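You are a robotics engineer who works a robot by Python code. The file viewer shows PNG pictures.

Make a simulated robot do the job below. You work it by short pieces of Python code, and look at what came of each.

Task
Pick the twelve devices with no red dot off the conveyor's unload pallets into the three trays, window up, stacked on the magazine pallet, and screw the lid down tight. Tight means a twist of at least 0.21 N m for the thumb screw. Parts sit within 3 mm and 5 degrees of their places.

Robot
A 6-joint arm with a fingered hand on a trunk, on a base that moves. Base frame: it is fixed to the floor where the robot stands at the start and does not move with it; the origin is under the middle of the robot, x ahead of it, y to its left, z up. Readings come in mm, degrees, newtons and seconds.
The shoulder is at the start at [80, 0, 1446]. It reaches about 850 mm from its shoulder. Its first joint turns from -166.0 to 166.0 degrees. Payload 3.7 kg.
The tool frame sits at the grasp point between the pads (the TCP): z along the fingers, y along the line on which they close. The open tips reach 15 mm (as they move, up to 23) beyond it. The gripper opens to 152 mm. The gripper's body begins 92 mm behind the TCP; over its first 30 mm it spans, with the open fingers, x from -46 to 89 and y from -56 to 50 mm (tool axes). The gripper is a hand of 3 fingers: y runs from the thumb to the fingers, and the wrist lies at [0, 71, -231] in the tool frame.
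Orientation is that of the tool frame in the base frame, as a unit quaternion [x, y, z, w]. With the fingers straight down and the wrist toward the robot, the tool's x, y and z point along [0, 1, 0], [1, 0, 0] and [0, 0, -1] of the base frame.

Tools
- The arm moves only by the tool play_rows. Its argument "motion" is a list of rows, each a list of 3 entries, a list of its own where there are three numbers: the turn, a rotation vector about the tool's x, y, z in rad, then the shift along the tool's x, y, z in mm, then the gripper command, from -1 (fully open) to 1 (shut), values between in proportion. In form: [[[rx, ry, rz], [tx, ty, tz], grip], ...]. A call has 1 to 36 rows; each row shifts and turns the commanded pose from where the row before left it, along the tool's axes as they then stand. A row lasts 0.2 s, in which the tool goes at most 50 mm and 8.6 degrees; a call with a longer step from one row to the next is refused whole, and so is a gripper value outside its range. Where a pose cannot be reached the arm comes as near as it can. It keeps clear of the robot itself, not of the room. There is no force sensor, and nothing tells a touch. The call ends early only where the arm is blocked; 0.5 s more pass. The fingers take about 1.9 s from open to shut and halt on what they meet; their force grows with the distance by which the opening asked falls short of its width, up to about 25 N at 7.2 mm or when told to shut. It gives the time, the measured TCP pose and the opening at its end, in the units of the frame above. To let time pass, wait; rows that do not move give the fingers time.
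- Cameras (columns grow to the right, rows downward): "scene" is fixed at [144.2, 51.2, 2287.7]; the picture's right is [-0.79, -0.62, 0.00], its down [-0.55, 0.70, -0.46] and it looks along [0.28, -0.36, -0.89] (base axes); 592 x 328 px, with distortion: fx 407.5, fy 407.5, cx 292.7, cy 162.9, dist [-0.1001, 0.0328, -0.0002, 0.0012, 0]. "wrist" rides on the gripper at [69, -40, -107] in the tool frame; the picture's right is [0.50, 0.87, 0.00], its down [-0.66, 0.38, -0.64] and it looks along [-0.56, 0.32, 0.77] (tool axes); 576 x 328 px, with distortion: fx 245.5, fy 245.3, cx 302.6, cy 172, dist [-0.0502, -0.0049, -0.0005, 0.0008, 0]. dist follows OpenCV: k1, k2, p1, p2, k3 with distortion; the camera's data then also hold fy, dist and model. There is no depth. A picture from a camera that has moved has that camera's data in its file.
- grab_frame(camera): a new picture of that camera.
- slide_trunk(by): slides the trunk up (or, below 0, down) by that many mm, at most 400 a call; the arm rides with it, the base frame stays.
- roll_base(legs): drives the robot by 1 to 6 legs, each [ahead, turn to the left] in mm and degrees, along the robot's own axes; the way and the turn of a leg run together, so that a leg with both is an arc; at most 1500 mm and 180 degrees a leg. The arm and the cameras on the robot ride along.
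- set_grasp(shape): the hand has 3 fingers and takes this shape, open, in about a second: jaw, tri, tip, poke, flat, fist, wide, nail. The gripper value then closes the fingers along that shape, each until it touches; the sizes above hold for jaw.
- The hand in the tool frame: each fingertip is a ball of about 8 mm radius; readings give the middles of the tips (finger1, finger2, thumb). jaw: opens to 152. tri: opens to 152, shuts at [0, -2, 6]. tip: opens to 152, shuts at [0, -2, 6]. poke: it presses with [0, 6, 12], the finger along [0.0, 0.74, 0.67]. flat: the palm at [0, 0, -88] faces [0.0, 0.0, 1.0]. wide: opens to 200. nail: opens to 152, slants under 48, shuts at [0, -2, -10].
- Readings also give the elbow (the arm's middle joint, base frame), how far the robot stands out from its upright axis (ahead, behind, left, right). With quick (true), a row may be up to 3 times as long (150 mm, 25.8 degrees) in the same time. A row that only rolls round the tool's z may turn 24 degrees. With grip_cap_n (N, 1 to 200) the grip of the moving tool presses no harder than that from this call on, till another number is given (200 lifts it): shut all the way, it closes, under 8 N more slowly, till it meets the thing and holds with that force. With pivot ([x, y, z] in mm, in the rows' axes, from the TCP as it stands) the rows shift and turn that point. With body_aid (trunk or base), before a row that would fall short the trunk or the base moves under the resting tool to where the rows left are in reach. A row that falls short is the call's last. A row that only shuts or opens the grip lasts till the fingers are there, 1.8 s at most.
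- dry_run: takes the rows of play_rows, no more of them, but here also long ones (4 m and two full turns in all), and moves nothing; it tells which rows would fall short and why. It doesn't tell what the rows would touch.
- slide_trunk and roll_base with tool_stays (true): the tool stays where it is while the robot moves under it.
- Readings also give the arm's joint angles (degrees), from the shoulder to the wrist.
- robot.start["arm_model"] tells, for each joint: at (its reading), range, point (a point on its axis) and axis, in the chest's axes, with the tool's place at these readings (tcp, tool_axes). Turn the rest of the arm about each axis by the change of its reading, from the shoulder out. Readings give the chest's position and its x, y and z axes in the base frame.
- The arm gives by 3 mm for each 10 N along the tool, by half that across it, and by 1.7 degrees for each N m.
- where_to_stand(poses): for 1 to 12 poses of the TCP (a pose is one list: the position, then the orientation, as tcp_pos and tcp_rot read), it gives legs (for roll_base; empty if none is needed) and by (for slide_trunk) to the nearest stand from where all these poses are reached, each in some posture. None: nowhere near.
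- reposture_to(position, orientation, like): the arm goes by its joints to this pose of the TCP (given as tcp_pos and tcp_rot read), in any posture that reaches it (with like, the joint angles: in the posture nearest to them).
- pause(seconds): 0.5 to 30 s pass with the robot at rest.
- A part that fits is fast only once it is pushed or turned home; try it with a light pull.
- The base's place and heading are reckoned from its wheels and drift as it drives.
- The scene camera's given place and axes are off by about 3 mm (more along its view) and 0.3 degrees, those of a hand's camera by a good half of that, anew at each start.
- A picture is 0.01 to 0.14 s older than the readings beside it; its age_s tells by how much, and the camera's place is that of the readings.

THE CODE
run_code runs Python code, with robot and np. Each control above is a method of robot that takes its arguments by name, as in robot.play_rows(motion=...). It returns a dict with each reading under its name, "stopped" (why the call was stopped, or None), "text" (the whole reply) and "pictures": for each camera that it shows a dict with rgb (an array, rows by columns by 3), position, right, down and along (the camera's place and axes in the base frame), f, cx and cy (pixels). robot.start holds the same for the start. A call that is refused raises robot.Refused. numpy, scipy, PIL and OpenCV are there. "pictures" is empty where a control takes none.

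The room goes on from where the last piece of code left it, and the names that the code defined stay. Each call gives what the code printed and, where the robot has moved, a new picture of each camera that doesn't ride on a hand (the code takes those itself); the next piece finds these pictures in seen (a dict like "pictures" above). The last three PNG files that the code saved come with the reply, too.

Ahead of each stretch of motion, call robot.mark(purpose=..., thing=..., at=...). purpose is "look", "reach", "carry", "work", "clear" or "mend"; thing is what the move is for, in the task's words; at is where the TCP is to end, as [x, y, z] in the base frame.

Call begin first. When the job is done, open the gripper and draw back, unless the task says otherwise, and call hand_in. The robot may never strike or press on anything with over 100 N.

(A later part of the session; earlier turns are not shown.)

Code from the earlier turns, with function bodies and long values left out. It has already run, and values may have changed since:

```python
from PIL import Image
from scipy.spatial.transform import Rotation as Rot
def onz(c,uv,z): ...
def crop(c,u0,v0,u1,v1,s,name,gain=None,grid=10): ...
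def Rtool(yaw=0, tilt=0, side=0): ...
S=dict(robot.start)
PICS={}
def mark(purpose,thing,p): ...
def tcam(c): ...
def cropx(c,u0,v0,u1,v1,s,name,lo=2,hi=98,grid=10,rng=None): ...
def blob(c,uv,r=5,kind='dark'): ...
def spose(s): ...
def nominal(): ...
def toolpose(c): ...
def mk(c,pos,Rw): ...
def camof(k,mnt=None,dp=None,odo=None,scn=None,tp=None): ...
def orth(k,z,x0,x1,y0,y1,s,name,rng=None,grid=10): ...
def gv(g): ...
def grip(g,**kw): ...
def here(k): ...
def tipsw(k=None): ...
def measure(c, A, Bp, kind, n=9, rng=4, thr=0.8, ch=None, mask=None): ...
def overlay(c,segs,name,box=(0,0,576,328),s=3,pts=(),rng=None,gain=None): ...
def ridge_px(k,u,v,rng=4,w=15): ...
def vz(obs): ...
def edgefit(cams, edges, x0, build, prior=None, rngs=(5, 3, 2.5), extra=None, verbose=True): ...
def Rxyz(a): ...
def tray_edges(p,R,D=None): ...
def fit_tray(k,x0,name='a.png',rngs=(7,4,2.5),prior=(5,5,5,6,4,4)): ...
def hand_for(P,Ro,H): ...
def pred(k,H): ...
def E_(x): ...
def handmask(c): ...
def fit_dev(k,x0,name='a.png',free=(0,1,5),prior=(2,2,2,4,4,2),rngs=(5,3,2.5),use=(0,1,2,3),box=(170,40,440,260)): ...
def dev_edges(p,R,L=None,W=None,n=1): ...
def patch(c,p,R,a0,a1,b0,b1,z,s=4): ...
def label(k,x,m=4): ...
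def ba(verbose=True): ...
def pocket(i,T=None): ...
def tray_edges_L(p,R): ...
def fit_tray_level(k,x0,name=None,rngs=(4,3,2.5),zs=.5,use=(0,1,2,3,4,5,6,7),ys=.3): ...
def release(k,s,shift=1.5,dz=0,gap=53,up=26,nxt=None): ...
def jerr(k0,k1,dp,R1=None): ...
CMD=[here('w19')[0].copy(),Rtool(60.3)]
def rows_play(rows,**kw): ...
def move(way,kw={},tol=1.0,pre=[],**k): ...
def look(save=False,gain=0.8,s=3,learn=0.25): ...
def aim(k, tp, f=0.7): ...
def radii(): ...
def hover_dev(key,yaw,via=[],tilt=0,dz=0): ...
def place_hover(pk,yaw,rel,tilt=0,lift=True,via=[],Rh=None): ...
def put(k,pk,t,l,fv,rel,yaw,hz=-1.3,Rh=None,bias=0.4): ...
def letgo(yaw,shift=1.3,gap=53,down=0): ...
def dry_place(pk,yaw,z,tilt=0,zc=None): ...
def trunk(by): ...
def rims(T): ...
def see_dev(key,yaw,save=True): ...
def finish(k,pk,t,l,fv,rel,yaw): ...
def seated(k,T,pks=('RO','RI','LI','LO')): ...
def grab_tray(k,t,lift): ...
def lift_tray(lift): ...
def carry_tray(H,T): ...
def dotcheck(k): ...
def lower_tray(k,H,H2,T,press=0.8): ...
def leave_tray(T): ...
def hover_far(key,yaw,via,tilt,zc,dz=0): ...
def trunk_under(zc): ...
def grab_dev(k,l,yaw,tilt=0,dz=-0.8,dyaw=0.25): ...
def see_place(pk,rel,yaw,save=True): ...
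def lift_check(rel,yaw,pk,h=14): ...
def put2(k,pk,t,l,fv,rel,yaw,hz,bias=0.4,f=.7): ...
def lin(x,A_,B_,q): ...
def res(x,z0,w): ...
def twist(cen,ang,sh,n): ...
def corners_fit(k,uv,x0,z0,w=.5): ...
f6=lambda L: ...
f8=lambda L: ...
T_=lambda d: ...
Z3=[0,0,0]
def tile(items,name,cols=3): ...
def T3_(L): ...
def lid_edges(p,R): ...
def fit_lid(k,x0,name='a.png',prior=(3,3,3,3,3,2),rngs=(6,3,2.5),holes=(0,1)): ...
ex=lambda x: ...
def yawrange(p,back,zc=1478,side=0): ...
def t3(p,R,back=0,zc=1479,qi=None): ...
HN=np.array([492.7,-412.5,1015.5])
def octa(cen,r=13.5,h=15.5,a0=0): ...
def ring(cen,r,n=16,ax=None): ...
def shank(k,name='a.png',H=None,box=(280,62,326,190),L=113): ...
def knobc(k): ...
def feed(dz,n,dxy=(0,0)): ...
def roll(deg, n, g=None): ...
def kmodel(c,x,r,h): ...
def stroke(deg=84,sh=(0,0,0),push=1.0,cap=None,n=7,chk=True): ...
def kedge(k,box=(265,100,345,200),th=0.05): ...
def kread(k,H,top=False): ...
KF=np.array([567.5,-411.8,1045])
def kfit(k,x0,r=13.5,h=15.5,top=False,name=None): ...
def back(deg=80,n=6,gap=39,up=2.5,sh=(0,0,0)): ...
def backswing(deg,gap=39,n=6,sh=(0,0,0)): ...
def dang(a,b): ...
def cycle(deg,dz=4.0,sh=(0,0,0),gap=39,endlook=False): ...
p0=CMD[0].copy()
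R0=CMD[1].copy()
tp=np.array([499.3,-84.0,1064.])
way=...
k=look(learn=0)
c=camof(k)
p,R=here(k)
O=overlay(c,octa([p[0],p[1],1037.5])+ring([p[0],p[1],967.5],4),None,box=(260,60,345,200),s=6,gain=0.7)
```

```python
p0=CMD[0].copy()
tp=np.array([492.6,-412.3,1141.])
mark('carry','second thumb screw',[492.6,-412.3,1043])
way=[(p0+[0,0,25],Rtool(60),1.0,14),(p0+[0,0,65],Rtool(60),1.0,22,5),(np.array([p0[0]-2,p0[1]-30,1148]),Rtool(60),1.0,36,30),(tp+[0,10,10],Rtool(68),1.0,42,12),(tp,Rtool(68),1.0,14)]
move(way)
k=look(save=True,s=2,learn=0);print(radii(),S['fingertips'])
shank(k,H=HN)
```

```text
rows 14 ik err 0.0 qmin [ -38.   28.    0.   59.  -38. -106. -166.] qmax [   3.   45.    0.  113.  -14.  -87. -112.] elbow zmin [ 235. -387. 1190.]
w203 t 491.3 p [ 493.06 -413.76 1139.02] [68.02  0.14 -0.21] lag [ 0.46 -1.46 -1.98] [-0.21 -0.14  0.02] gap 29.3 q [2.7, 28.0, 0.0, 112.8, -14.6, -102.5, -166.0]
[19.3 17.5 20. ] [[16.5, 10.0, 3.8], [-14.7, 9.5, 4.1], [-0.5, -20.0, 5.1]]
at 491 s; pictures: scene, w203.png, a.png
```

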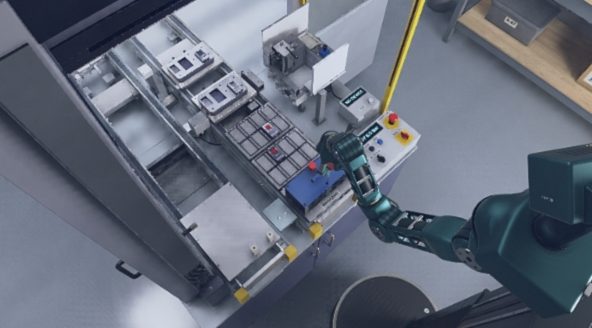

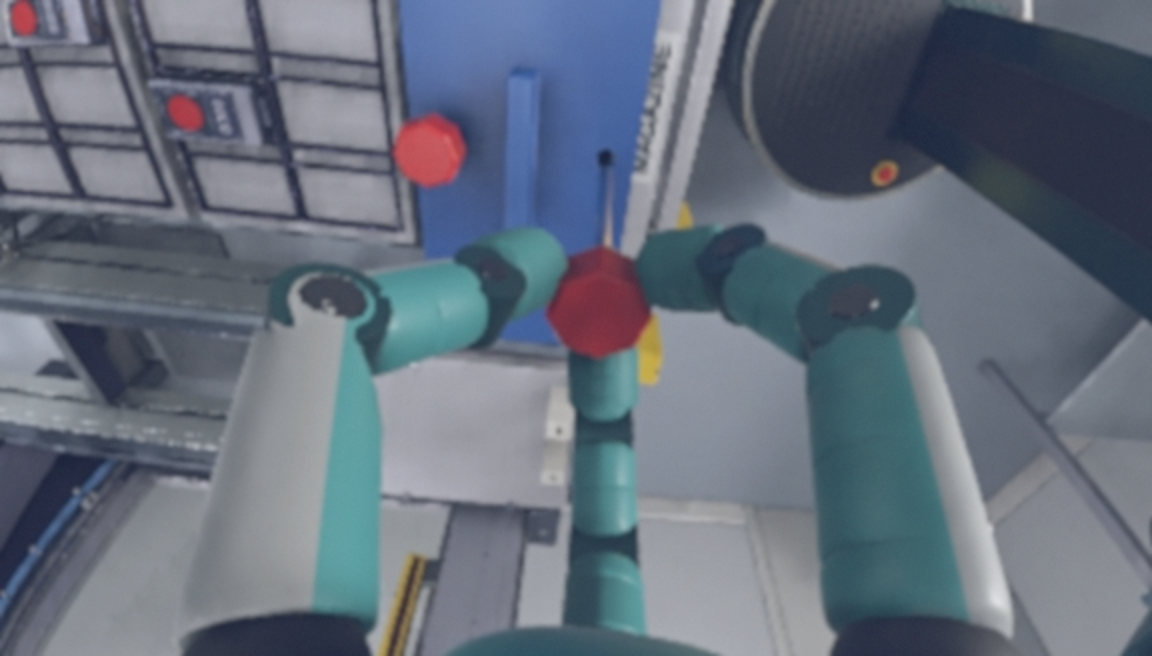

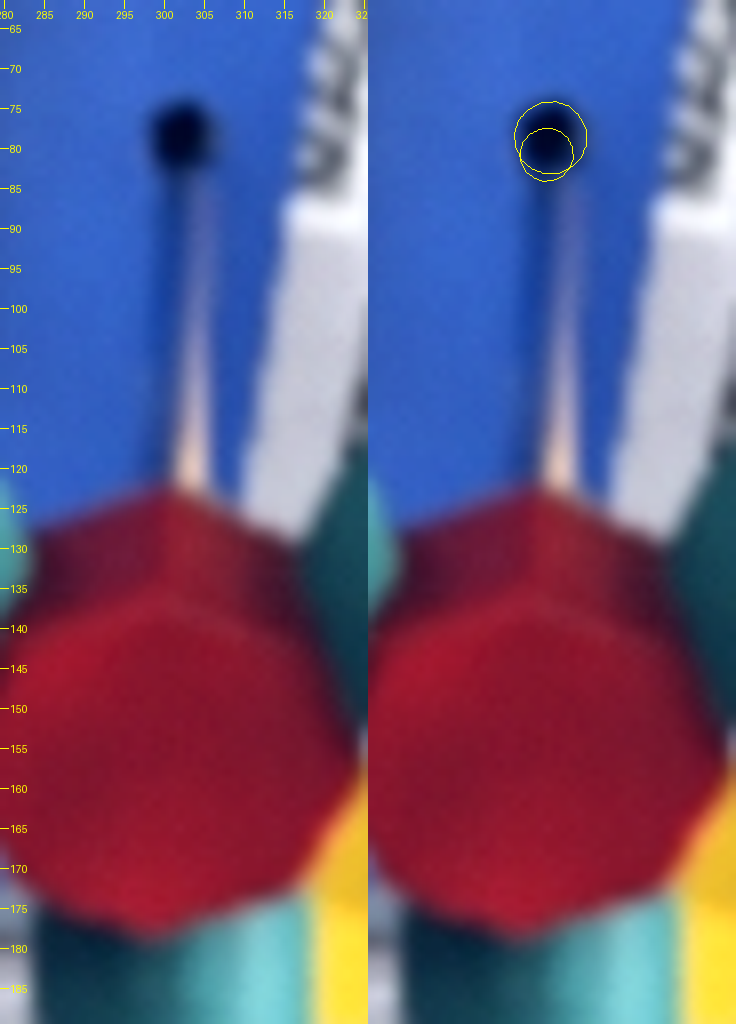

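```python
c=camof(k);p,R=here(k)
hn=blob(PICS[k],(302,78),8,'dark');print(hn,onz(c,hn,1015.5))
I1=cropx(PICS[k],287,66,319,126,14,None,rng=(20,170),grid=5)
im=PICS[k]['rgb'].astype(float);d=dict(PICS[k]);x=(im[...,2]-im[...,0]);d['rgb']=np.repeat(np.clip(x*2,0,255)[...,None],3,2).astype(np.uint8)
I2=crop(d,287,66,319,126,14,None,grid=5)
d=dict(PICS[k]);x=im[...,0];d['rgb']=np.repeat(np.clip((x-20)*3,0,255)[...,None],3,2).astype(np.uint8)
I3=crop(d,287,66,319,126,14,None,grid=5)
tile([I1,I2,I3],'a.png',cols=3)
print(onz(c,blob(PICS[k],(215,76),20,'red'),1040.5))
```

```text
(np.float64(302.1953686918894), np.float64(79.30381849014678)) [ 492.76 -412.   1015.5 ]
[ 566.61 -414.66 1040.5 ]
at 491 s; pictures: a.png
```

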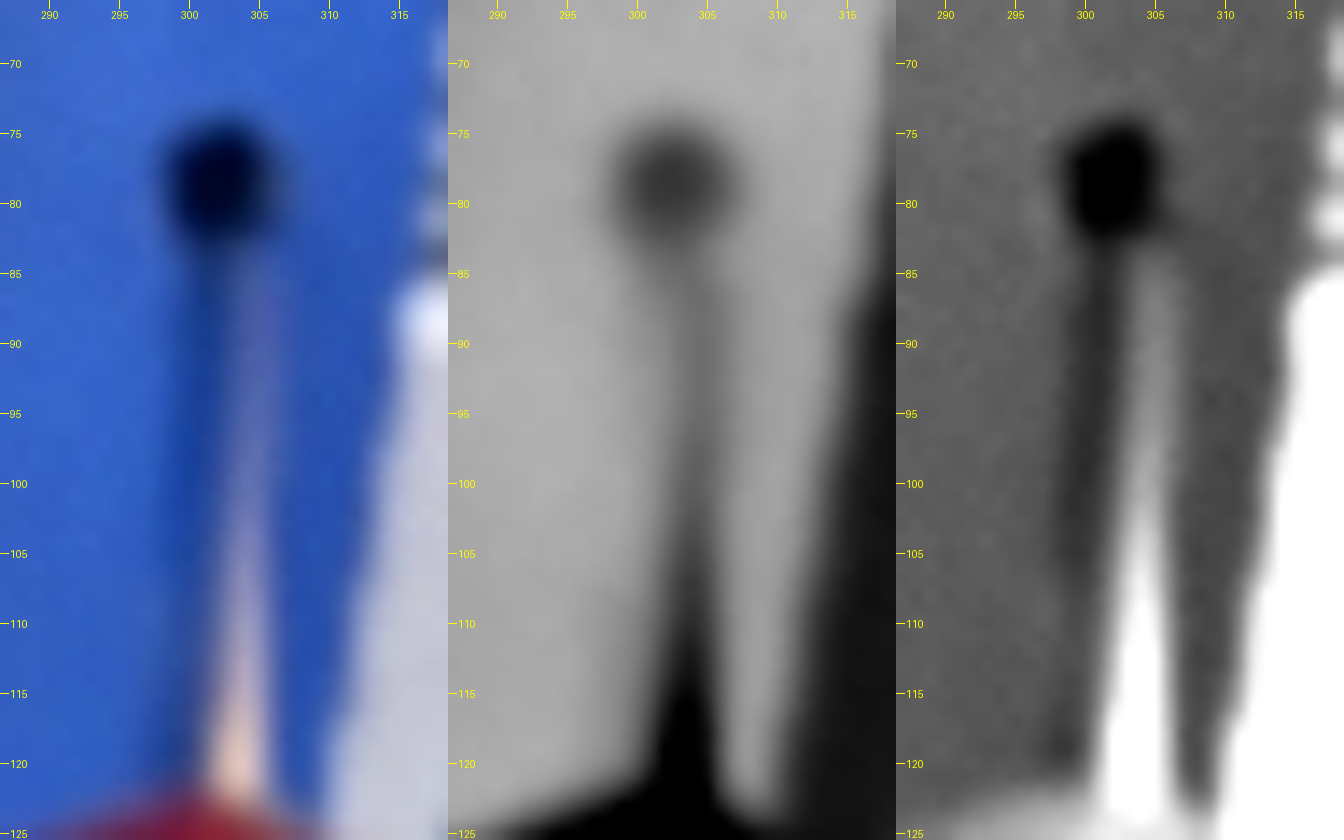

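```python
HN=np.array([492.5,-412.5,1015.5])
rows_play([[Z3,T_([0.3,1.0,-5]),1.0],[Z3,T_([0.1,0.2,-6]),1.0],[Z3,T_([0,0,-5]),1.0]])
k0=knobc(k)
k=look(learn=0);print(radii(),S['fingertips'],k0,knobc(k));shank(k,H=HN)
```

```text
w204 t 492.3 p [ 493.88 -411.57 1124.72] [67.91  0.01 -0.15] lag [ 0.88 -0.47 -0.28] [-0.15 -0.01 -0.09] gap 29.2 q [2.4, 26.5, 0.0, 111.5, -14.7, -99.8, -165.1]
[19.3 17.5 20. ] [[16.5, 10.0, 3.8], [-14.7, 9.5, 4.1], [-0.5, -20.0, 5.1]] [ 302.5  154.8 2134.1] [ 303.1  156.3 2183.2]
at 492 s; pictures: scene, a.png
```

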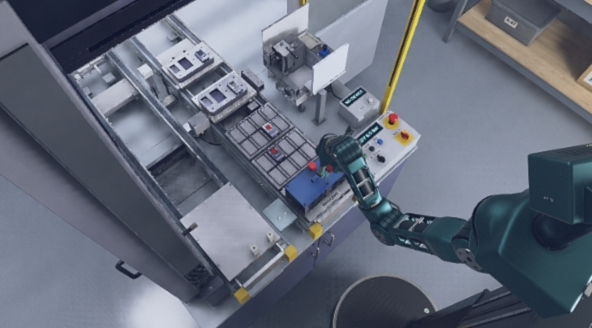

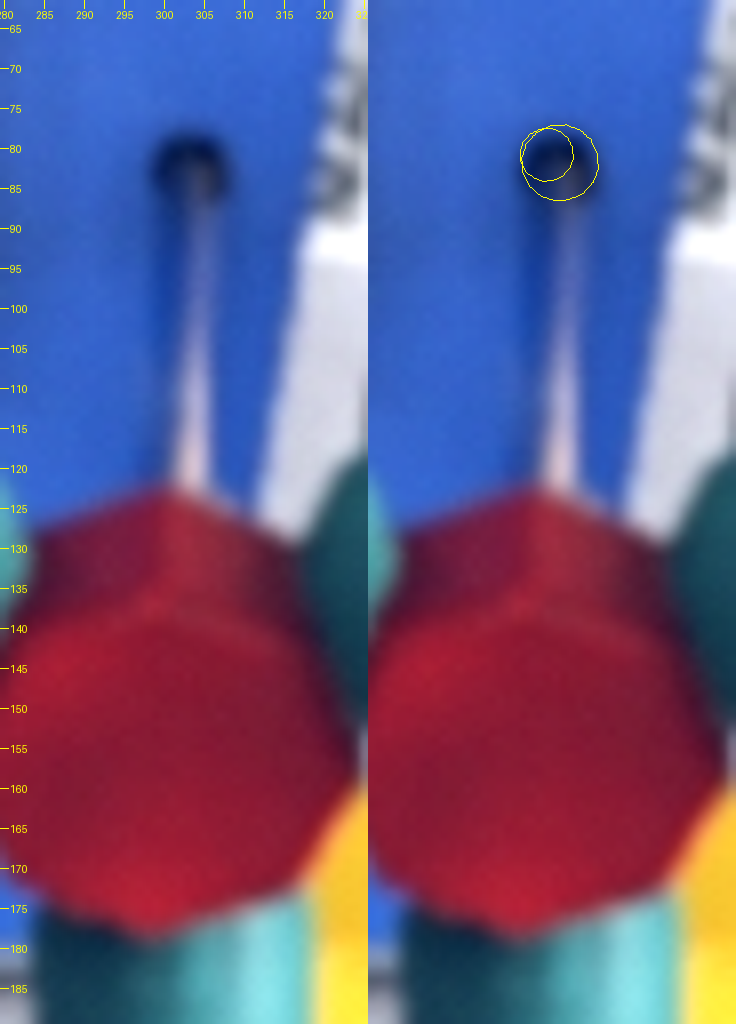

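```python
f0=np.array(S['fingertips'])
feed(36,6,(-0.8,-0.5))
k=look(learn=0);print(radii(),S['fingertips'],knobc(k))
p,R=here(k)
if abs(np.array(S['fingertips'])-f0).max()<1.6 and p[2]-CMD[0][2]<2:
    feed(37,6,(-0.5,0))
    k=look(learn=0);print(radii(),S['fingertips'],knobc(k))
shank(k,H=HN)
```

```text
w205 t 494.0 p [ 493.95 -411.33 1088.72] [67.92  0.04 -0.22] lag [ 1.75  0.27 -0.28] [-0.22 -0.04 -0.08] gap 29.0 q [2.5, 22.9, 0.0, 108.3, -14.5, -93.3, -163.4]
[19.3 17.5 20. ] [[16.5, 10.0, 3.8], [-14.7, 9.5, 4.1], [-0.5, -20.0, 5.1]] [ 304.2  160.4 2261.9]
w206 t 495.7 p [ 492.04 -413.   1051.37] [67.96  0.06 -0.21] lag [ 0.34 -1.4  -0.63] [-0.21 -0.06 -0.04] gap 28.1 q [2.6, 19.4, 0.0, 104.7, -14.4, -86.5, -161.7]
[16.7 15.6 19.4] [[14.7, 7.9, 3.8], [-13.2, 8.4, 4.3], [0.4, -19.4, 3.7]] [ 306.8  162.2 2256.1]
at 496 s; pictures: scene, a.png
```

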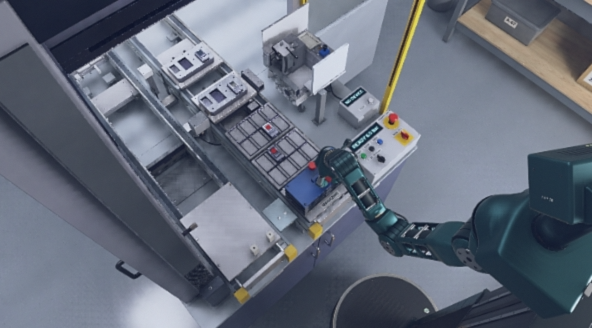

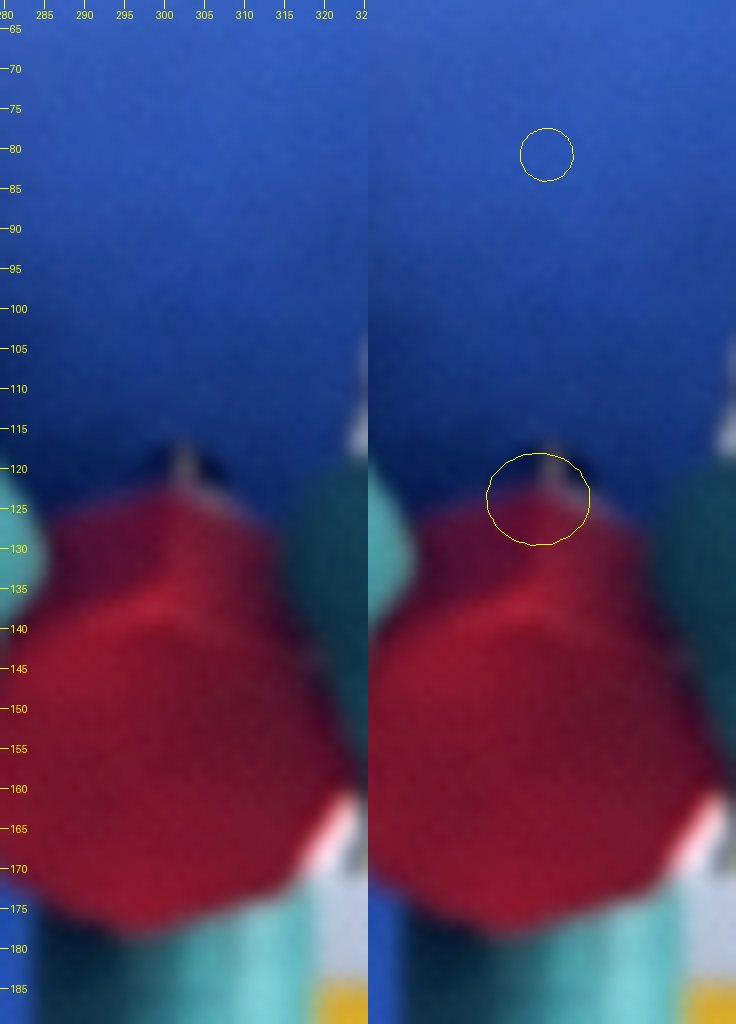

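```python
feed(8.5,3,(0,0.3))
k=look(learn=0);print(radii(),S['fingertips'])
KN=np.array([491.8,-412.5,1045])
tile([kread('w206',KN+[0,0,8],True)[2],kread(k,KN,True)[2]],'a.png',cols=2)
```

```text
w207 t 496.8 p [ 492.66 -412.32 1043.21] [67.92  0.06 -0.24] lag [ 0.96 -1.02 -0.29] [-0.24 -0.06 -0.08] gap 27.3 q [2.5, 18.9, 0.0, 103.7, -14.5, -85.0, -161.3]
[16.7 16.2 19.4] [[14.5, 8.2, 3.3], [-13.7, 8.7, 4.7], [0.4, -19.4, 3.7]]
   knob w206 at [ 493.4 -412.3 1053.6] angle 2.1 rel hand 24.1 rms 0.72
   knob w207 at [ 494.1 -412.2 1046. ] angle 2.3 rel hand 24.4 rms 0.75
at 497 s; pictures: scene, a.png
```

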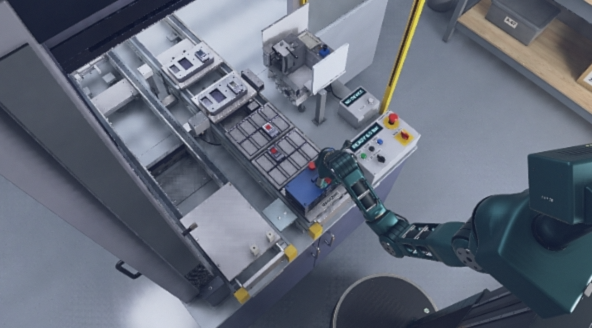

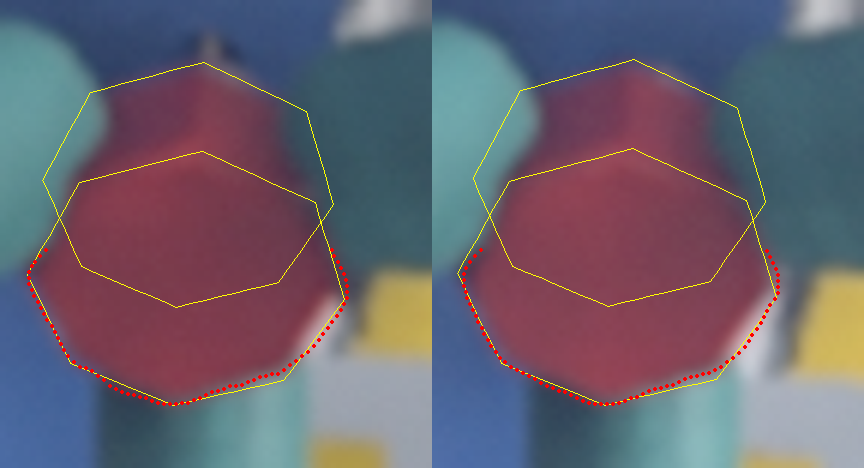

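```python
mark('work','second thumb screw',[492,-412.4,1042])
print(t3([491,-412,1042],Rtool(2),zc=1474.1),t3([491,-412,1042],Rtool(0),zc=1474.1),t3([491,-412,1038],Rtool(-2),zc=1474.1),t3([491,-412,1046],Rtool(74),zc=1474.1))
rows_play([[Z3,T_([-0.9,0,-1.5]),1.0]]+roll(66,6,1.0))
k=look(learn=0);print(radii(),S['fingertips']);Is=[kread(k,KN,True)[2]]
tile(Is,'a.png',cols=1)
```

```text
[  -3   29   86  -44 -112 -104] e0 [  -3   29   86  -44 -113 -103] e0 [  -3   30   84  -44 -113 -100] e0 [   4   19  105  -10  -84 -167] e0
w208 t 498.6 p [ 493.05 -410.33 1041.52] [ 1.89  0.35 -0.32] lag [ 2.25  0.97 -0.48] [-0.32 -0.36 -0.11] gap 26.5 q [-3.2, 28.9, 0.0, 86.5, -43.8, -111.4, -103.8]
[17.1 16.2 18.7] [[15.1, 8.1, 4.0], [-13.7, 8.7, 4.7], [0.4, -18.7, 5.2]]
   knob w208 at [ 491.9 -412.6 1047.1] angle 29.9 rel hand 28.0 rms 0.61
at 499 s; pictures: scene, a.png
```

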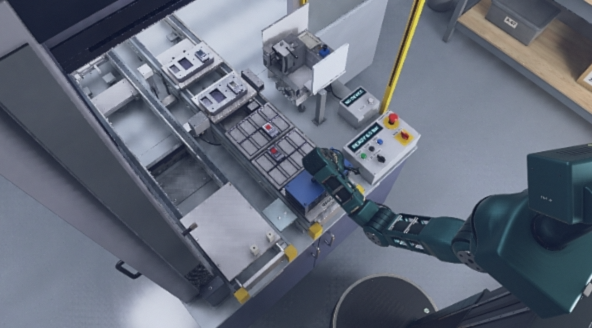

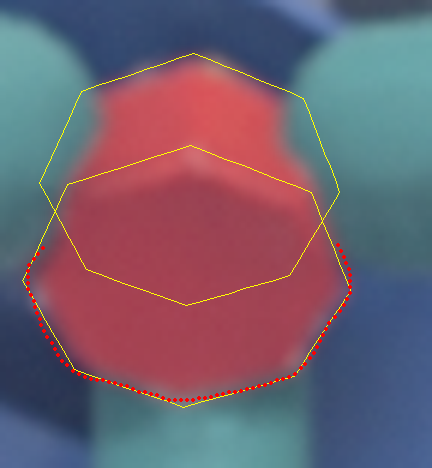

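```python
g=gv(38);rows_play([[Z3,Z3,g],[Z3,T_([0.3,-0.8,4.]),g]]+roll(-70,5,g),grip_cap_n=200);k=look(learn=0)
P,a_prev,I=kread(k,KN,True);Is=[I];print(radii())
tile(Is,'a.png',cols=1)
```

```text
w209 t 501.4 p [ 492.42 -413.23 1046.09] [72.14  0.    0.03] lag [ 1.32 -1.13  0.09] [ 0.03 -0.    0.14] gap 39.3 q [3.5, 18.8, 0.0, 104.4, -11.1, -84.7, -165.6]
   knob w209 at [ 488.  -413.5 1047.1] angle 19.0 rel hand 36.9 rms 6.25
[26.1 27.7 26.6]
at 501 s; pictures: scene, a.png
```

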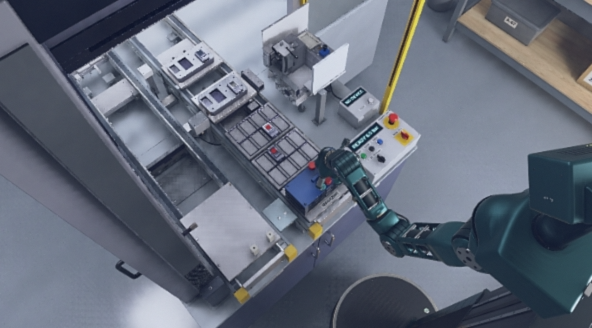

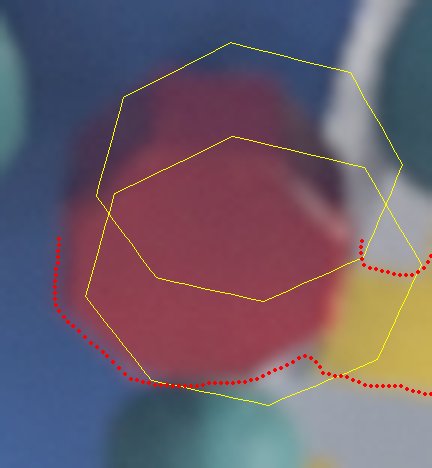

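```python
kedge.__defaults__=((265,100,345,200),0.2)
Is=[kread(x,KN,True)[2] for x in ('w207','w208','w209')]
P,a_prev,I=kread(k,KN,True)
for x in ('w150','w195','w196'): kread(x,KF,True)
tile(Is,'a.png',cols=3)
```

```text
knob w207 at [ 494.3 -412.2 1046.2] angle 5.9 rel hand 28.0 rms 0.62
   knob w208 at [ 491.8 -412.6 1047.1] angle 30.5 rel hand 28.6 rms 0.69
   knob w209 at [ 492.1 -412.4 1045.6] angle 30.1 rel hand 2.9 rms 0.39
   knob w209 at [ 492.1 -412.4 1045.6] angle 30.1 rel hand 2.9 rms 0.39
   knob w150 at [ 567.  -411.9 1045.1] angle 24.8 rel hand 42.4 rms 0.5
   knob w195 at [ 567.7 -411.8 1042. ] angle 42.7 rel hand 15.5 rms 0.33
   knob w196 at [ 567.3 -411.8 1040.5] angle 44.0 rel hand 16.7 rms 0.35
at 501 s; pictures: a.png
```

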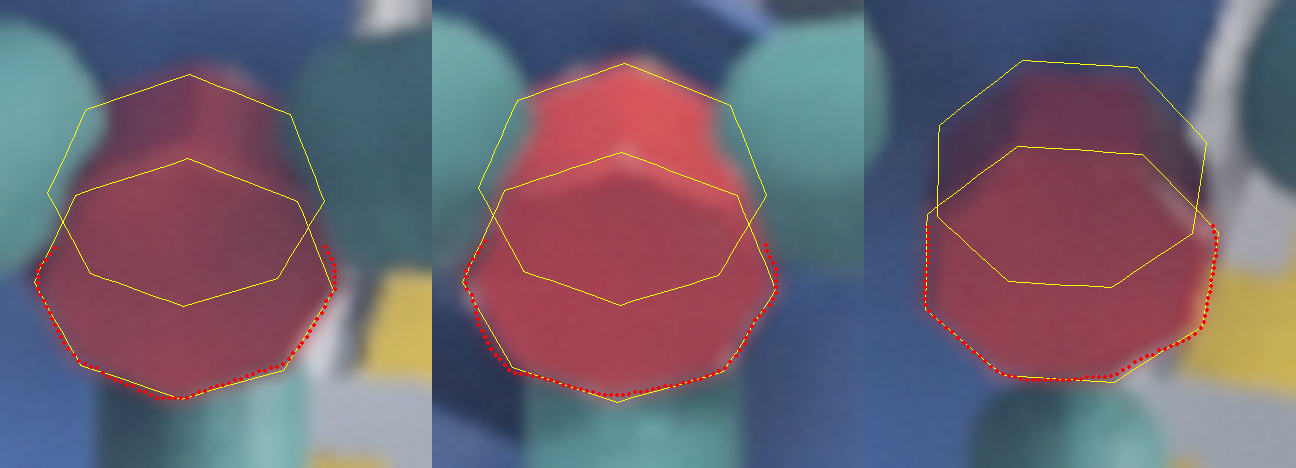

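```python
def cyc_rows(deg,dz=4.0,gap=38):
    g=gv(gap)
    return [[Z3,[0,0,dz],gv(31)],[Z3,Z3,1.0]]+roll(deg,6,1.0)+[[Z3,Z3,g],[Z3,[0,0,-dz],g]]+roll(-deg,5,g)
rows_play(cyc_rows(72,3.5)*2)
rows_play([[Z3,[0,0,3.5],gv(31)],[Z3,Z3,1.0]]+roll(72,6,1.0)+[[Z3,[0,0,-3.5],1.0]])
k=look(learn=0);print(radii(),S['fingertips']);Is=[kread(k,KN,True)[2]]
tile(Is,'a.png',cols=1)
```

```text
w210 t 513.6 p [ 492.65 -412.66 1042.2 ] [ 0.13 -0.16 -0.08] lag [ 1.55 -0.56 -3.8 ] [-0.08  0.16  0.13] gap 20.9 q [-2.9, 29.6, 0.0, 85.4, -43.9, -112.5, -102.8]
[17.7 17.8 17.8] [[15.3, 8.8, 5.3], [-15.1, 9.5, 5.7], [-0.1, -17.8, 6.2]]
   knob w210 at [ 491.8 -412.5 1045.6] angle 39.6 rel hand 39.4 rms 0.29
at 514 s; pictures: scene, a.png
```

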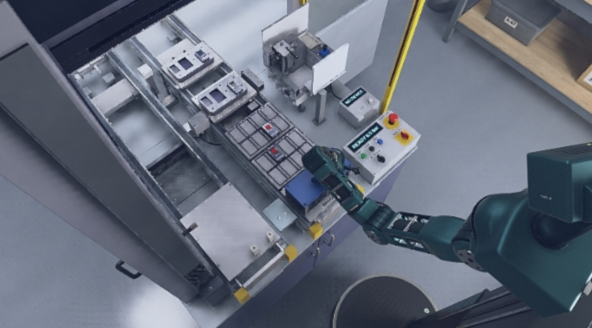

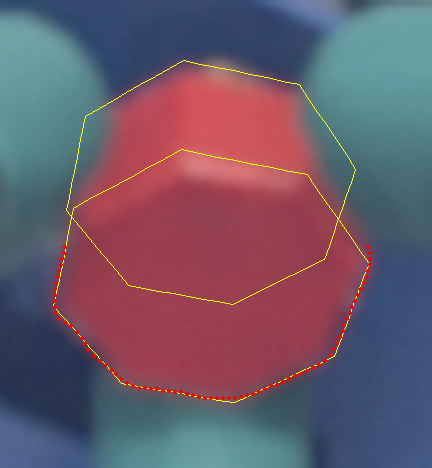

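```python
g=gv(38);rows_play([[Z3,Z3,g]]+roll(-72,5,g));k=look(learn=0)
P,a_prev,I=kread(k,KN,True);Is=[I];print(radii())
for i in range(4):
    rows_play(cyc_rows(72,4.0)*2);k=look(learn=0)
    P,a,I=kread(k,KN,True);Is.append(I);d=dang(a_prev,a);print('pair',i,'change',round(d,1),'(free: -9)',radii());a_prev=a
tile(Is,'a.png',cols=3)
```

```text
w211 t 516.1 p [ 492.34 -411.77 1045.56] [72.54 -0.06  0.04] lag [ 1.24  0.33 -0.44] [0.04 0.06 0.54] gap 40.1 q [3.4, 18.9, 0.0, 104.3, -10.8, -84.6, -165.8]
   knob w211 at [ 491.8 -412.5 1045.5] angle 40.0 rel hand 12.4 rms 0.24
[26.3 28.  28.2]
w212 t 524.8 p [ 491.14 -412.37 1045.24] [72.33 -0.1   0.07] lag [ 0.04 -0.27 -0.76] [0.07 0.1  0.33] gap 37.2 q [3.5, 18.8, 0.0, 104.5, -10.9, -84.8, -165.7]
   knob w212 at [ 491.9 -412.5 1044.5] angle 34.9 rel hand 7.5 rms 0.41
pair 0 change -5.1 (free: -9) [26.3 26.1 27.5]
w213 t 534.0 p [ 493.19 -413.05 1045.96] [72.36  0.   -0.02] lag [ 2.09 -0.95 -0.04] [-0.02 -0.    0.36] gap 38.5 q [3.5, 18.9, 0.0, 104.2, -11.0, -84.6, -165.7]
   knob w213 at [ 492.6 -412.3 1043.1] angle 27.0 rel hand 44.6 rms 0.44
pair 1 change -7.8 (free: -9) [26.3 26.1 27.5]
w214 t 542.8 p [ 492.58 -413.29 1045.9 ] [72.37 -0.28 -0.1 ] lag [ 1.48 -1.19 -0.1 ] [-0.1   0.28  0.37] gap 38.5 q [3.3, 19.0, 0.0, 104.3, -11.1, -84.8, -165.8]
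   knob w214 at [ 492.1 -412.4 1042.9] angle 16.7 rel hand 34.4 rms 0.45
pair 2 change -10.3 (free: -9) [26.2 26.1 27.5]
w215 t 551.3 p [ 491.28 -413.33 1046.21] [72.34  0.04  0.13] lag [ 0.18 -1.23  0.21] [ 0.13 -0.04  0.34] gap 37.2 q [3.5, 18.7, 0.0, 104.6, -10.8, -84.7, -165.8]
   knob w215 at [ 491.6 -412.5 1043.4] angle 8.9 rel hand 26.5 rms 0.45
pair 3 change -7.9 (free: -9) [26.2 26.1 27.5]
at 551 s; pictures: scene, a.png
```

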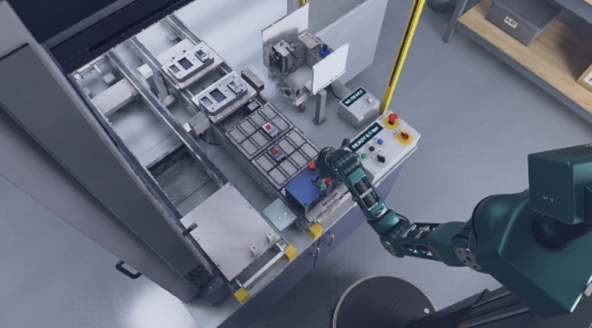

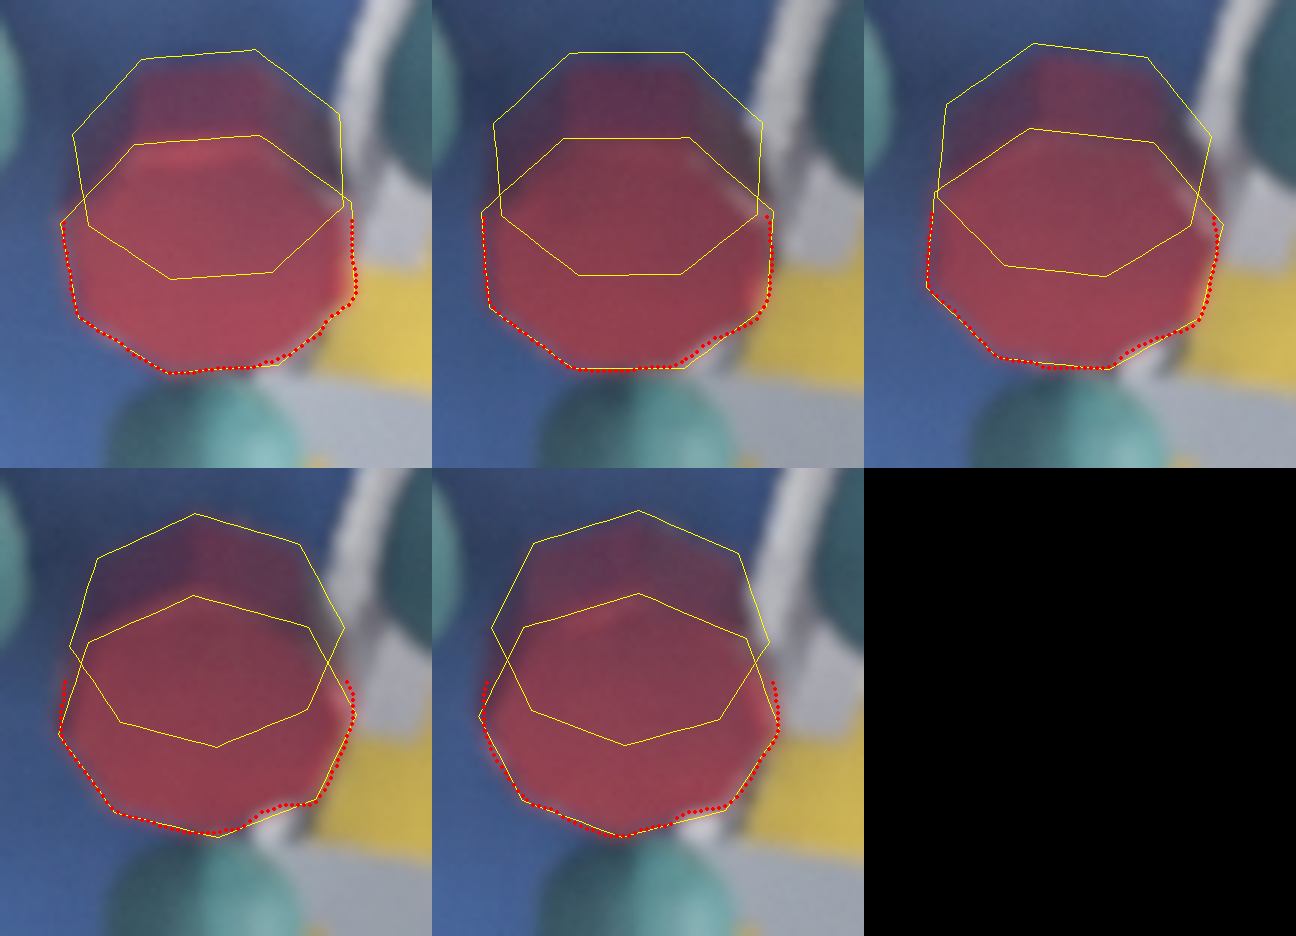

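```python
Is=[]
for i in range(4):
    rows_play(cyc_rows(72,5.5)*2);k=look(learn=0)
    P,a,I=kread(k,KN,True);Is.append(I);d=dang(a_prev,a);print('pair',i,'change',round(d,1),'(free: -9)',radii());a_prev=a
    if abs(d)<2.5 or (abs(dang(-9,d))>7 and abs(dang(7,d))>6): break
tile(Is,'a.png',cols=2)
```

```text
w216 t 560.3 p [ 491.89 -411.47 1046.21] [72.17  0.09  0.06] lag [0.79 0.63 0.21] [ 0.06 -0.09  0.17] gap 39.2 q [3.3, 18.8, 0.0, 104.4, -11.2, -84.6, -165.4]
   knob w216 at [ 491.9 -412.5 1044.8] angle 43.9 rel hand 16.7 rms 0.39
pair 0 change -10.0 (free: -9) [25.2 25.2 25.9]
w217 t 568.9 p [ 492.01 -411.54 1046.  ] [72.35 -0.    0.17] lag [ 0.91  0.56 -0.  ] [0.17 0.   0.35] gap 37.2 q [3.5, 18.8, 0.0, 104.4, -10.9, -84.6, -165.6]
   knob w217 at [ 491.8 -412.5 1044.5] angle 38.1 rel hand 10.7 rms 0.44
pair 1 change -5.8 (free: -9) [26.6 26.2 26.9]
w218 t 578.1 p [ 491.56 -411.02 1045.99] [72.18 -0.33 -0.06] lag [ 0.46  1.08 -0.01] [-0.06  0.33  0.18] gap 38.0 q [3.3, 19.0, 0.0, 104.2, -11.2, -84.9, -165.5]
   knob w218 at [ 491.7 -412.5 1043.7] angle 32.4 rel hand 5.2 rms 0.53
pair 2 change -5.7 (free: -9) [26.6 27.8 26.9]
w219 t 587.3 p [ 491.65 -411.49 1046.03] [72.31 -0.09 -0.16] lag [0.55 0.61 0.03] [-0.16  0.09  0.31] gap 36.8 q [3.3, 18.8, 0.0, 104.4, -11.2, -84.7, -165.7]
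   knob w219 at [ 491.9 -412.5 1043.1] angle 27.8 rel hand 0.5 rms 0.89
pair 3 change -4.6 (free: -9) [21.8 20.4 22.1]
at 587 s; pictures: scene, a.png
```

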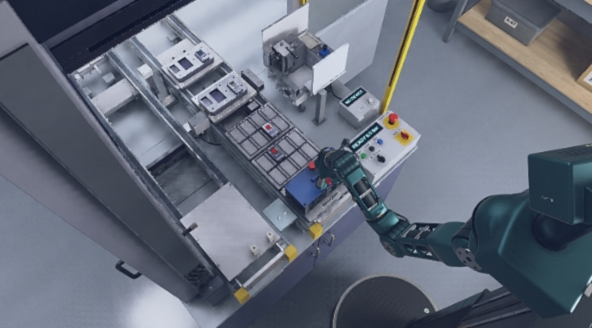

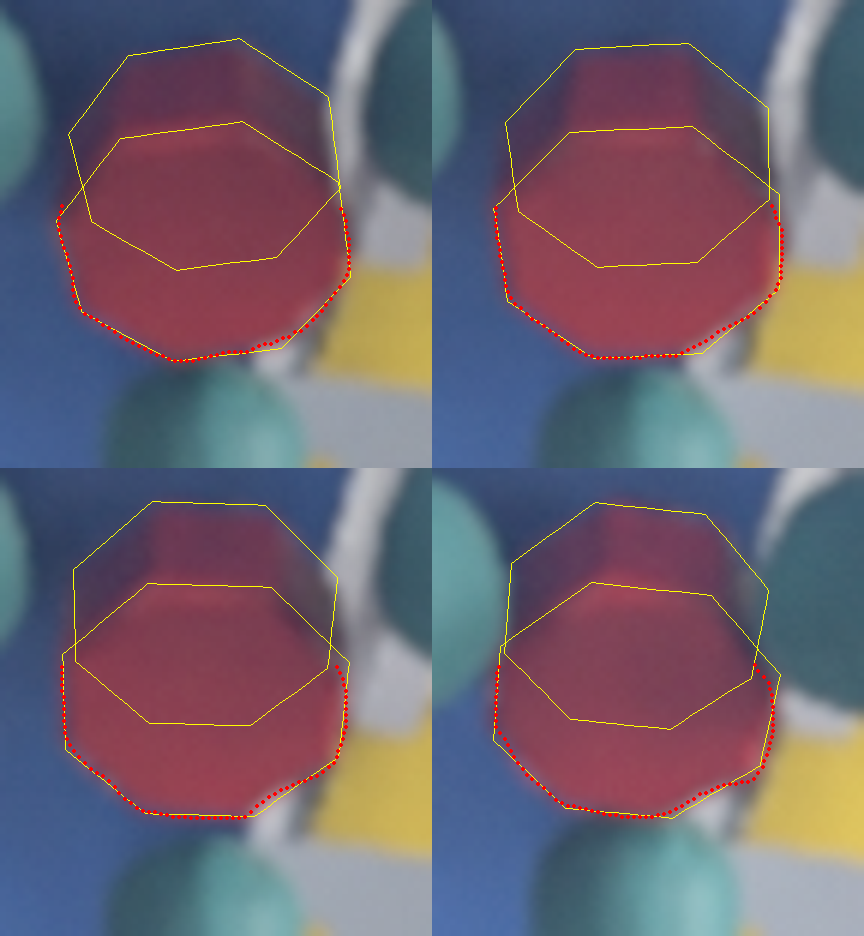

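```python
Image.fromarray(PICS['w219']['rgb']).resize((1152,656),Image.BICUBIC).save('b.png')
Image.fromarray(PICS['w209']['rgb']).resize((1152,656),Image.BICUBIC).save('c.png')
print(S['fingertips'],S['finger_gap'])
```

```text
[[18.6, 11.3, 4.2], [-17.9, 9.8, 3.0], [-0.3, -22.1, 3.4]] 36.8
at 587 s; pictures: b.png, c.png
```

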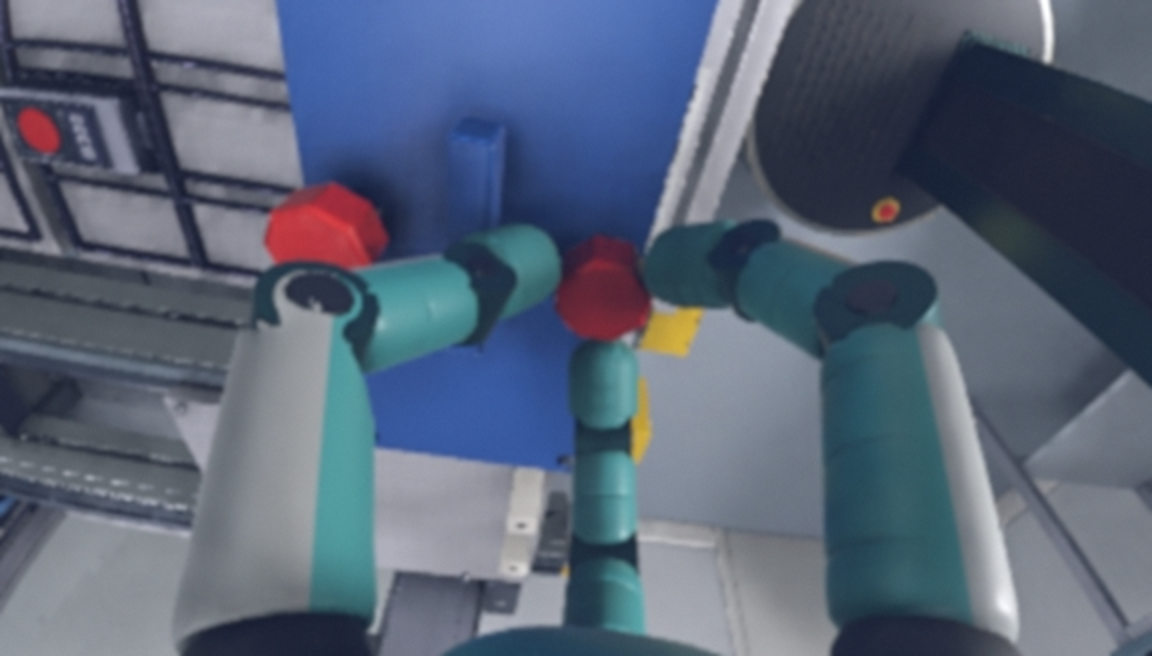

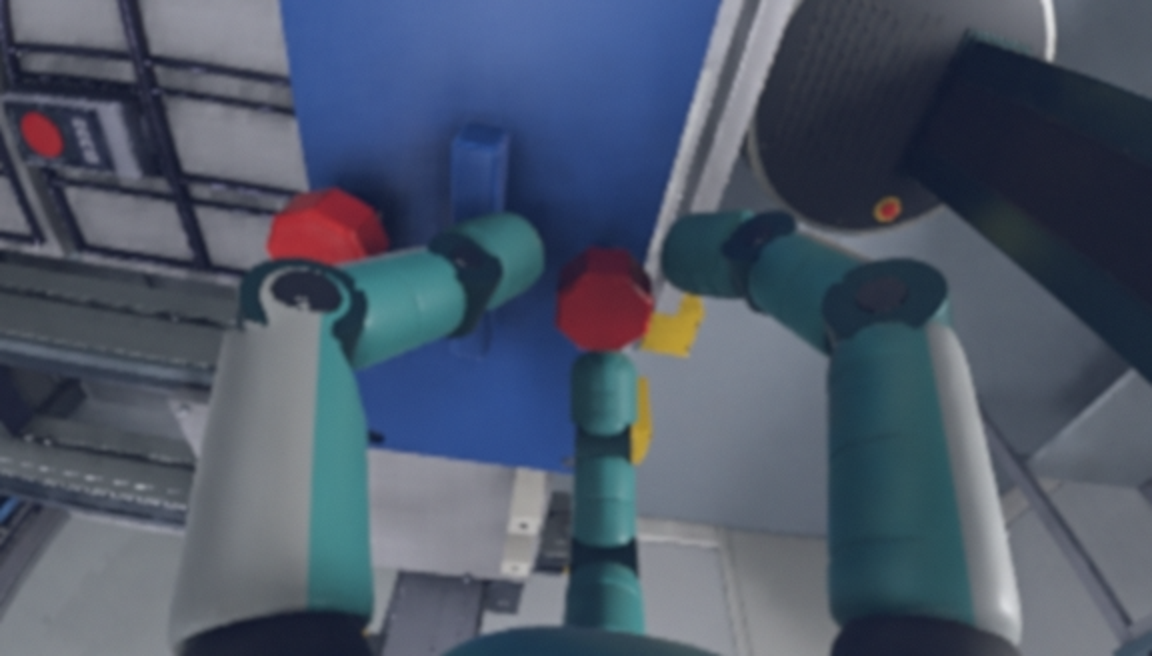

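```python
Is=[];g=gv(42);tight=False
for i in range(6):
    rows_play([[Z3,[0,0,6.],gv(31)],[Z3,Z3,1.0]]+roll(72,6,1.0));ke=look(learn=0)
    lagy=np.degrees(Rot.from_matrix(here(ke)[1]@CMD[1].T).as_rotvec())[2];print('    ',radii());P,ae,I=kread(ke,KN,True);Is.append(I)
    d=dang(a_prev,ae);print('stroke',i,'change',round(d,1),'(free +18) yaw lag',round(lagy,2))
    if lagy>0.55 or abs(d)<6: break
    rows_play([[Z3,Z3,g],[Z3,[0,0,-6.],g]]+roll(-72,5,g));k=look(learn=0);print('    ',radii())
    P,a_prev,I=kread(k,KN,True)
tile(Is,'a.png',cols=3)
```

```text
w220 t 590.5 p [ 492.62 -413.18 1038.7 ] [ 0.05 -0.06  0.14] lag [ 1.52 -1.08 -1.3 ] [0.14 0.06 0.05] gap 29.7 q [-2.8, 29.4, 0.0, 84.9, -43.5, -112.0, -102.2]
     [17.4 18.3 19.2]
   knob w220 at [ 492.2 -413.2 1041.9] angle 39.9 rel hand 39.8 rms 0.43
stroke 0 change 12.1 (free +18) yaw lag 0.05
w221 t 593.2 p [ 492.49 -412.7  1047.36] [72.43 -0.01 -0.17] lag [ 1.39 -0.6   1.36] [-0.17  0.01  0.43] gap 42.8 q [3.4, 18.9, 0.0, 104.5, -11.1, -84.8, -165.8]
     [28.7 28.8 29.2]
   knob w221 at [ 492.  -412.5 1041.9] angle 40.3 rel hand 12.9 rms 0.39
w222 t 595.8 p [ 491.18 -412.23 1039.83] [ 0.55 -0.14 -0.31] lag [ 0.08 -0.13 -0.17] [-0.31  0.14  0.55] gap 24.5 q [-3.1, 29.4, 0.0, 84.8, -44.0, -111.9, -102.5]
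     [17.7 17.  19.3]
   knob w222 at [ 492.  -412.8 1040.4] angle 17.2 rel hand 16.7 rms 0.84
stroke 1 change 21.9 (free +18) yaw lag 0.55
w223 t 599.0 p [ 491.12 -411.66 1045.7 ] [72.06 -0.01  0.24] lag [ 0.02  0.44 -0.3 ] [0.24 0.01 0.06] gap 43.5 q [3.5, 18.8, 0.0, 104.4, -11.0, -84.7, -165.4]
     [28.9 29.6 28.8]
   knob w223 at [ 491.  -412.7 1043. ] angle 19.9 rel hand 37.8 rms 0.54
w224 t 601.7 p [ 490.68 -412.88 1038.79] [0.48 0.05 0.08] lag [-0.42 -0.78 -1.21] [ 0.08 -0.05  0.48] gap 23.4 q [-2.8, 29.0, 0.0, 85.5, -43.6, -111.9, -102.6]
     [16.9 19.8 16.8]
   knob w224 at [ 491.8 -412.5 1042.3] angle 9.5 rel hand 9.0 rms 0.42
stroke 2 change -10.3 (free +18) yaw lag 0.48
w225 t 604.4 p [ 491.65 -413.07 1045.23] [72.3  -0.17 -0.34] lag [ 0.55 -0.97 -0.77] [-0.34  0.17  0.3 ] gap 44.2 q [3.3, 18.8, 0.0, 104.2, -11.4, -84.6, -165.6]
     [29.4 28.3 28.7]
   knob w225 at [ 491.6 -412.5 1041.4] angle 15.1 rel hand 32.8 rms 0.49
w226 t 607.4 p [ 494.06 -415.4  1038.33] [ 0.84  0.12 -0.19] lag [ 2.96 -3.3  -1.67] [-0.19 -0.11  0.84] gap 23.3 q [-2.8, 29.2, 0.0, 85.1, -43.7, -111.3, -102.8]
     [20.5 18.  16.3]
   knob w226 at [ 492.2 -413.1 1041.3] angle 1.5 rel hand 0.6 rms 0.39
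stroke 3 change -13.6 (free +18) yaw lag 0.84
at 607 s; pictures: scene, a.png
```

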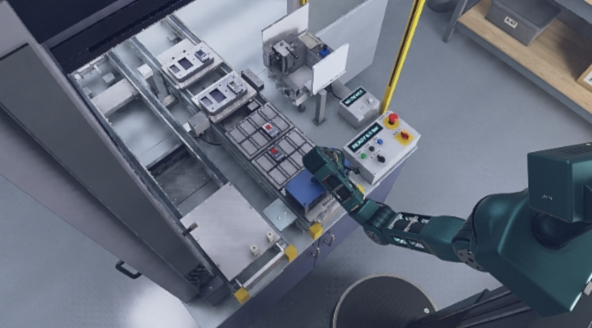

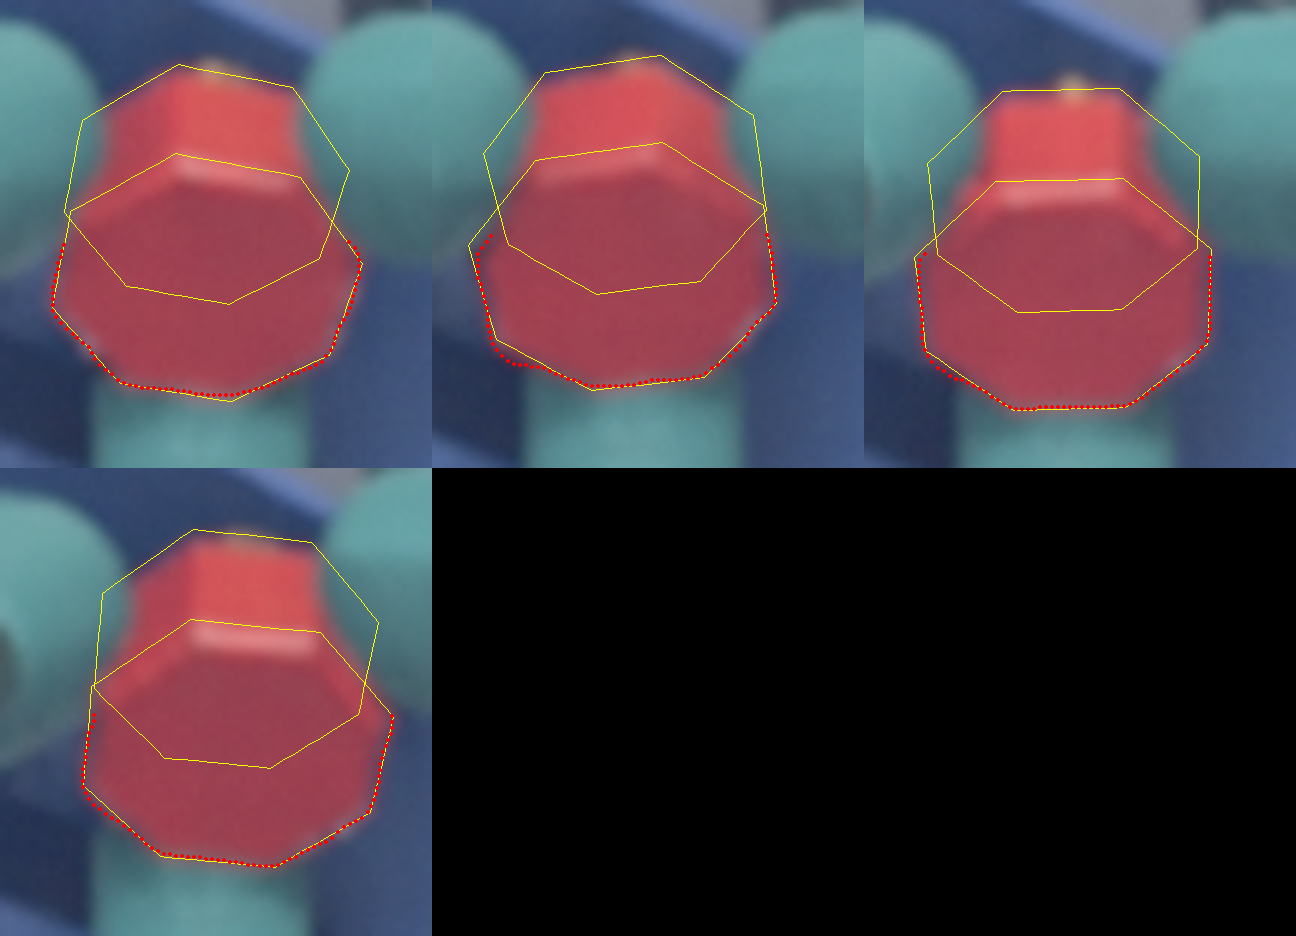

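```python
rows_play([[Z3,Z3,g],[Z3,[0,0,-4.],g]]+roll(-56,4,g));k=look(learn=0);print('    ',radii());Is=[kread(k,KN,True)[2]]
rows_play([[Z3,[0,0,4.],gv(31)],[Z3,Z3,1.0],[Z3,Z3,1.0]]+roll(14,3,1.0))
k2=look(learn=0);print(radii(),S['fingertips']);Is.append(kread(k2,KN,True)[2])
rows_play(roll(14,3,1.0))
k2=look(learn=0);print(radii(),S['fingertips']);Is.append(kread(k2,KN,True)[2])
tile(Is,'a.png',cols=3)
```

```text
w227 t 609.8 p [ 492.73 -412.7  1045.1 ] [56.51 -0.03  0.04] lag [ 1.63 -0.6   1.1 ] [0.04 0.03 0.51] gap 41.4 q [0.8, 20.1, 0.0, 102.0, -22.0, -88.0, -150.4]
     [29.5 29.9 29.4]
   knob w227 at [ 492.8 -412.6 1042.3] angle 3.6 rel hand 37.1 rms 0.31
w228 t 611.8 p [ 492.98 -413.57 1039.29] [42.77 -0.03  0.18] lag [ 1.88 -1.47 -0.71] [0.18 0.03 0.77] gap 22.9 q [-0.8, 21.5, 0.0, 98.5, -29.8, -91.9, -137.7]
[18.6 18.4 17.6] [[15.4, 10.4, 6.3], [-16.1, 8.9, 5.4], [0.1, -17.6, 5.1]]
   knob w228 at [ 492.2 -412.6 1041.3] angle 0.4 rel hand 2.7 rms 0.41
w229 t 612.7 p [ 489.42 -413.69 1039.82] [28.94  0.02  0.14] lag [-1.68 -1.59 -0.18] [ 0.14 -0.02  0.94] gap 23.3 q [-2.0, 23.5, 0.0, 95.2, -36.2, -98.0, -126.1]
[16.2 20.9 17.6] [[14.1, 8.0, 5.5], [-18.1, 10.5, 5.7], [0.1, -17.6, 5.1]]
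   knob w229 at [ 491.9 -412.6 1043. ] angle 2.3 rel hand 18.4 rms 0.64
at 613 s; pictures: scene, a.png
```

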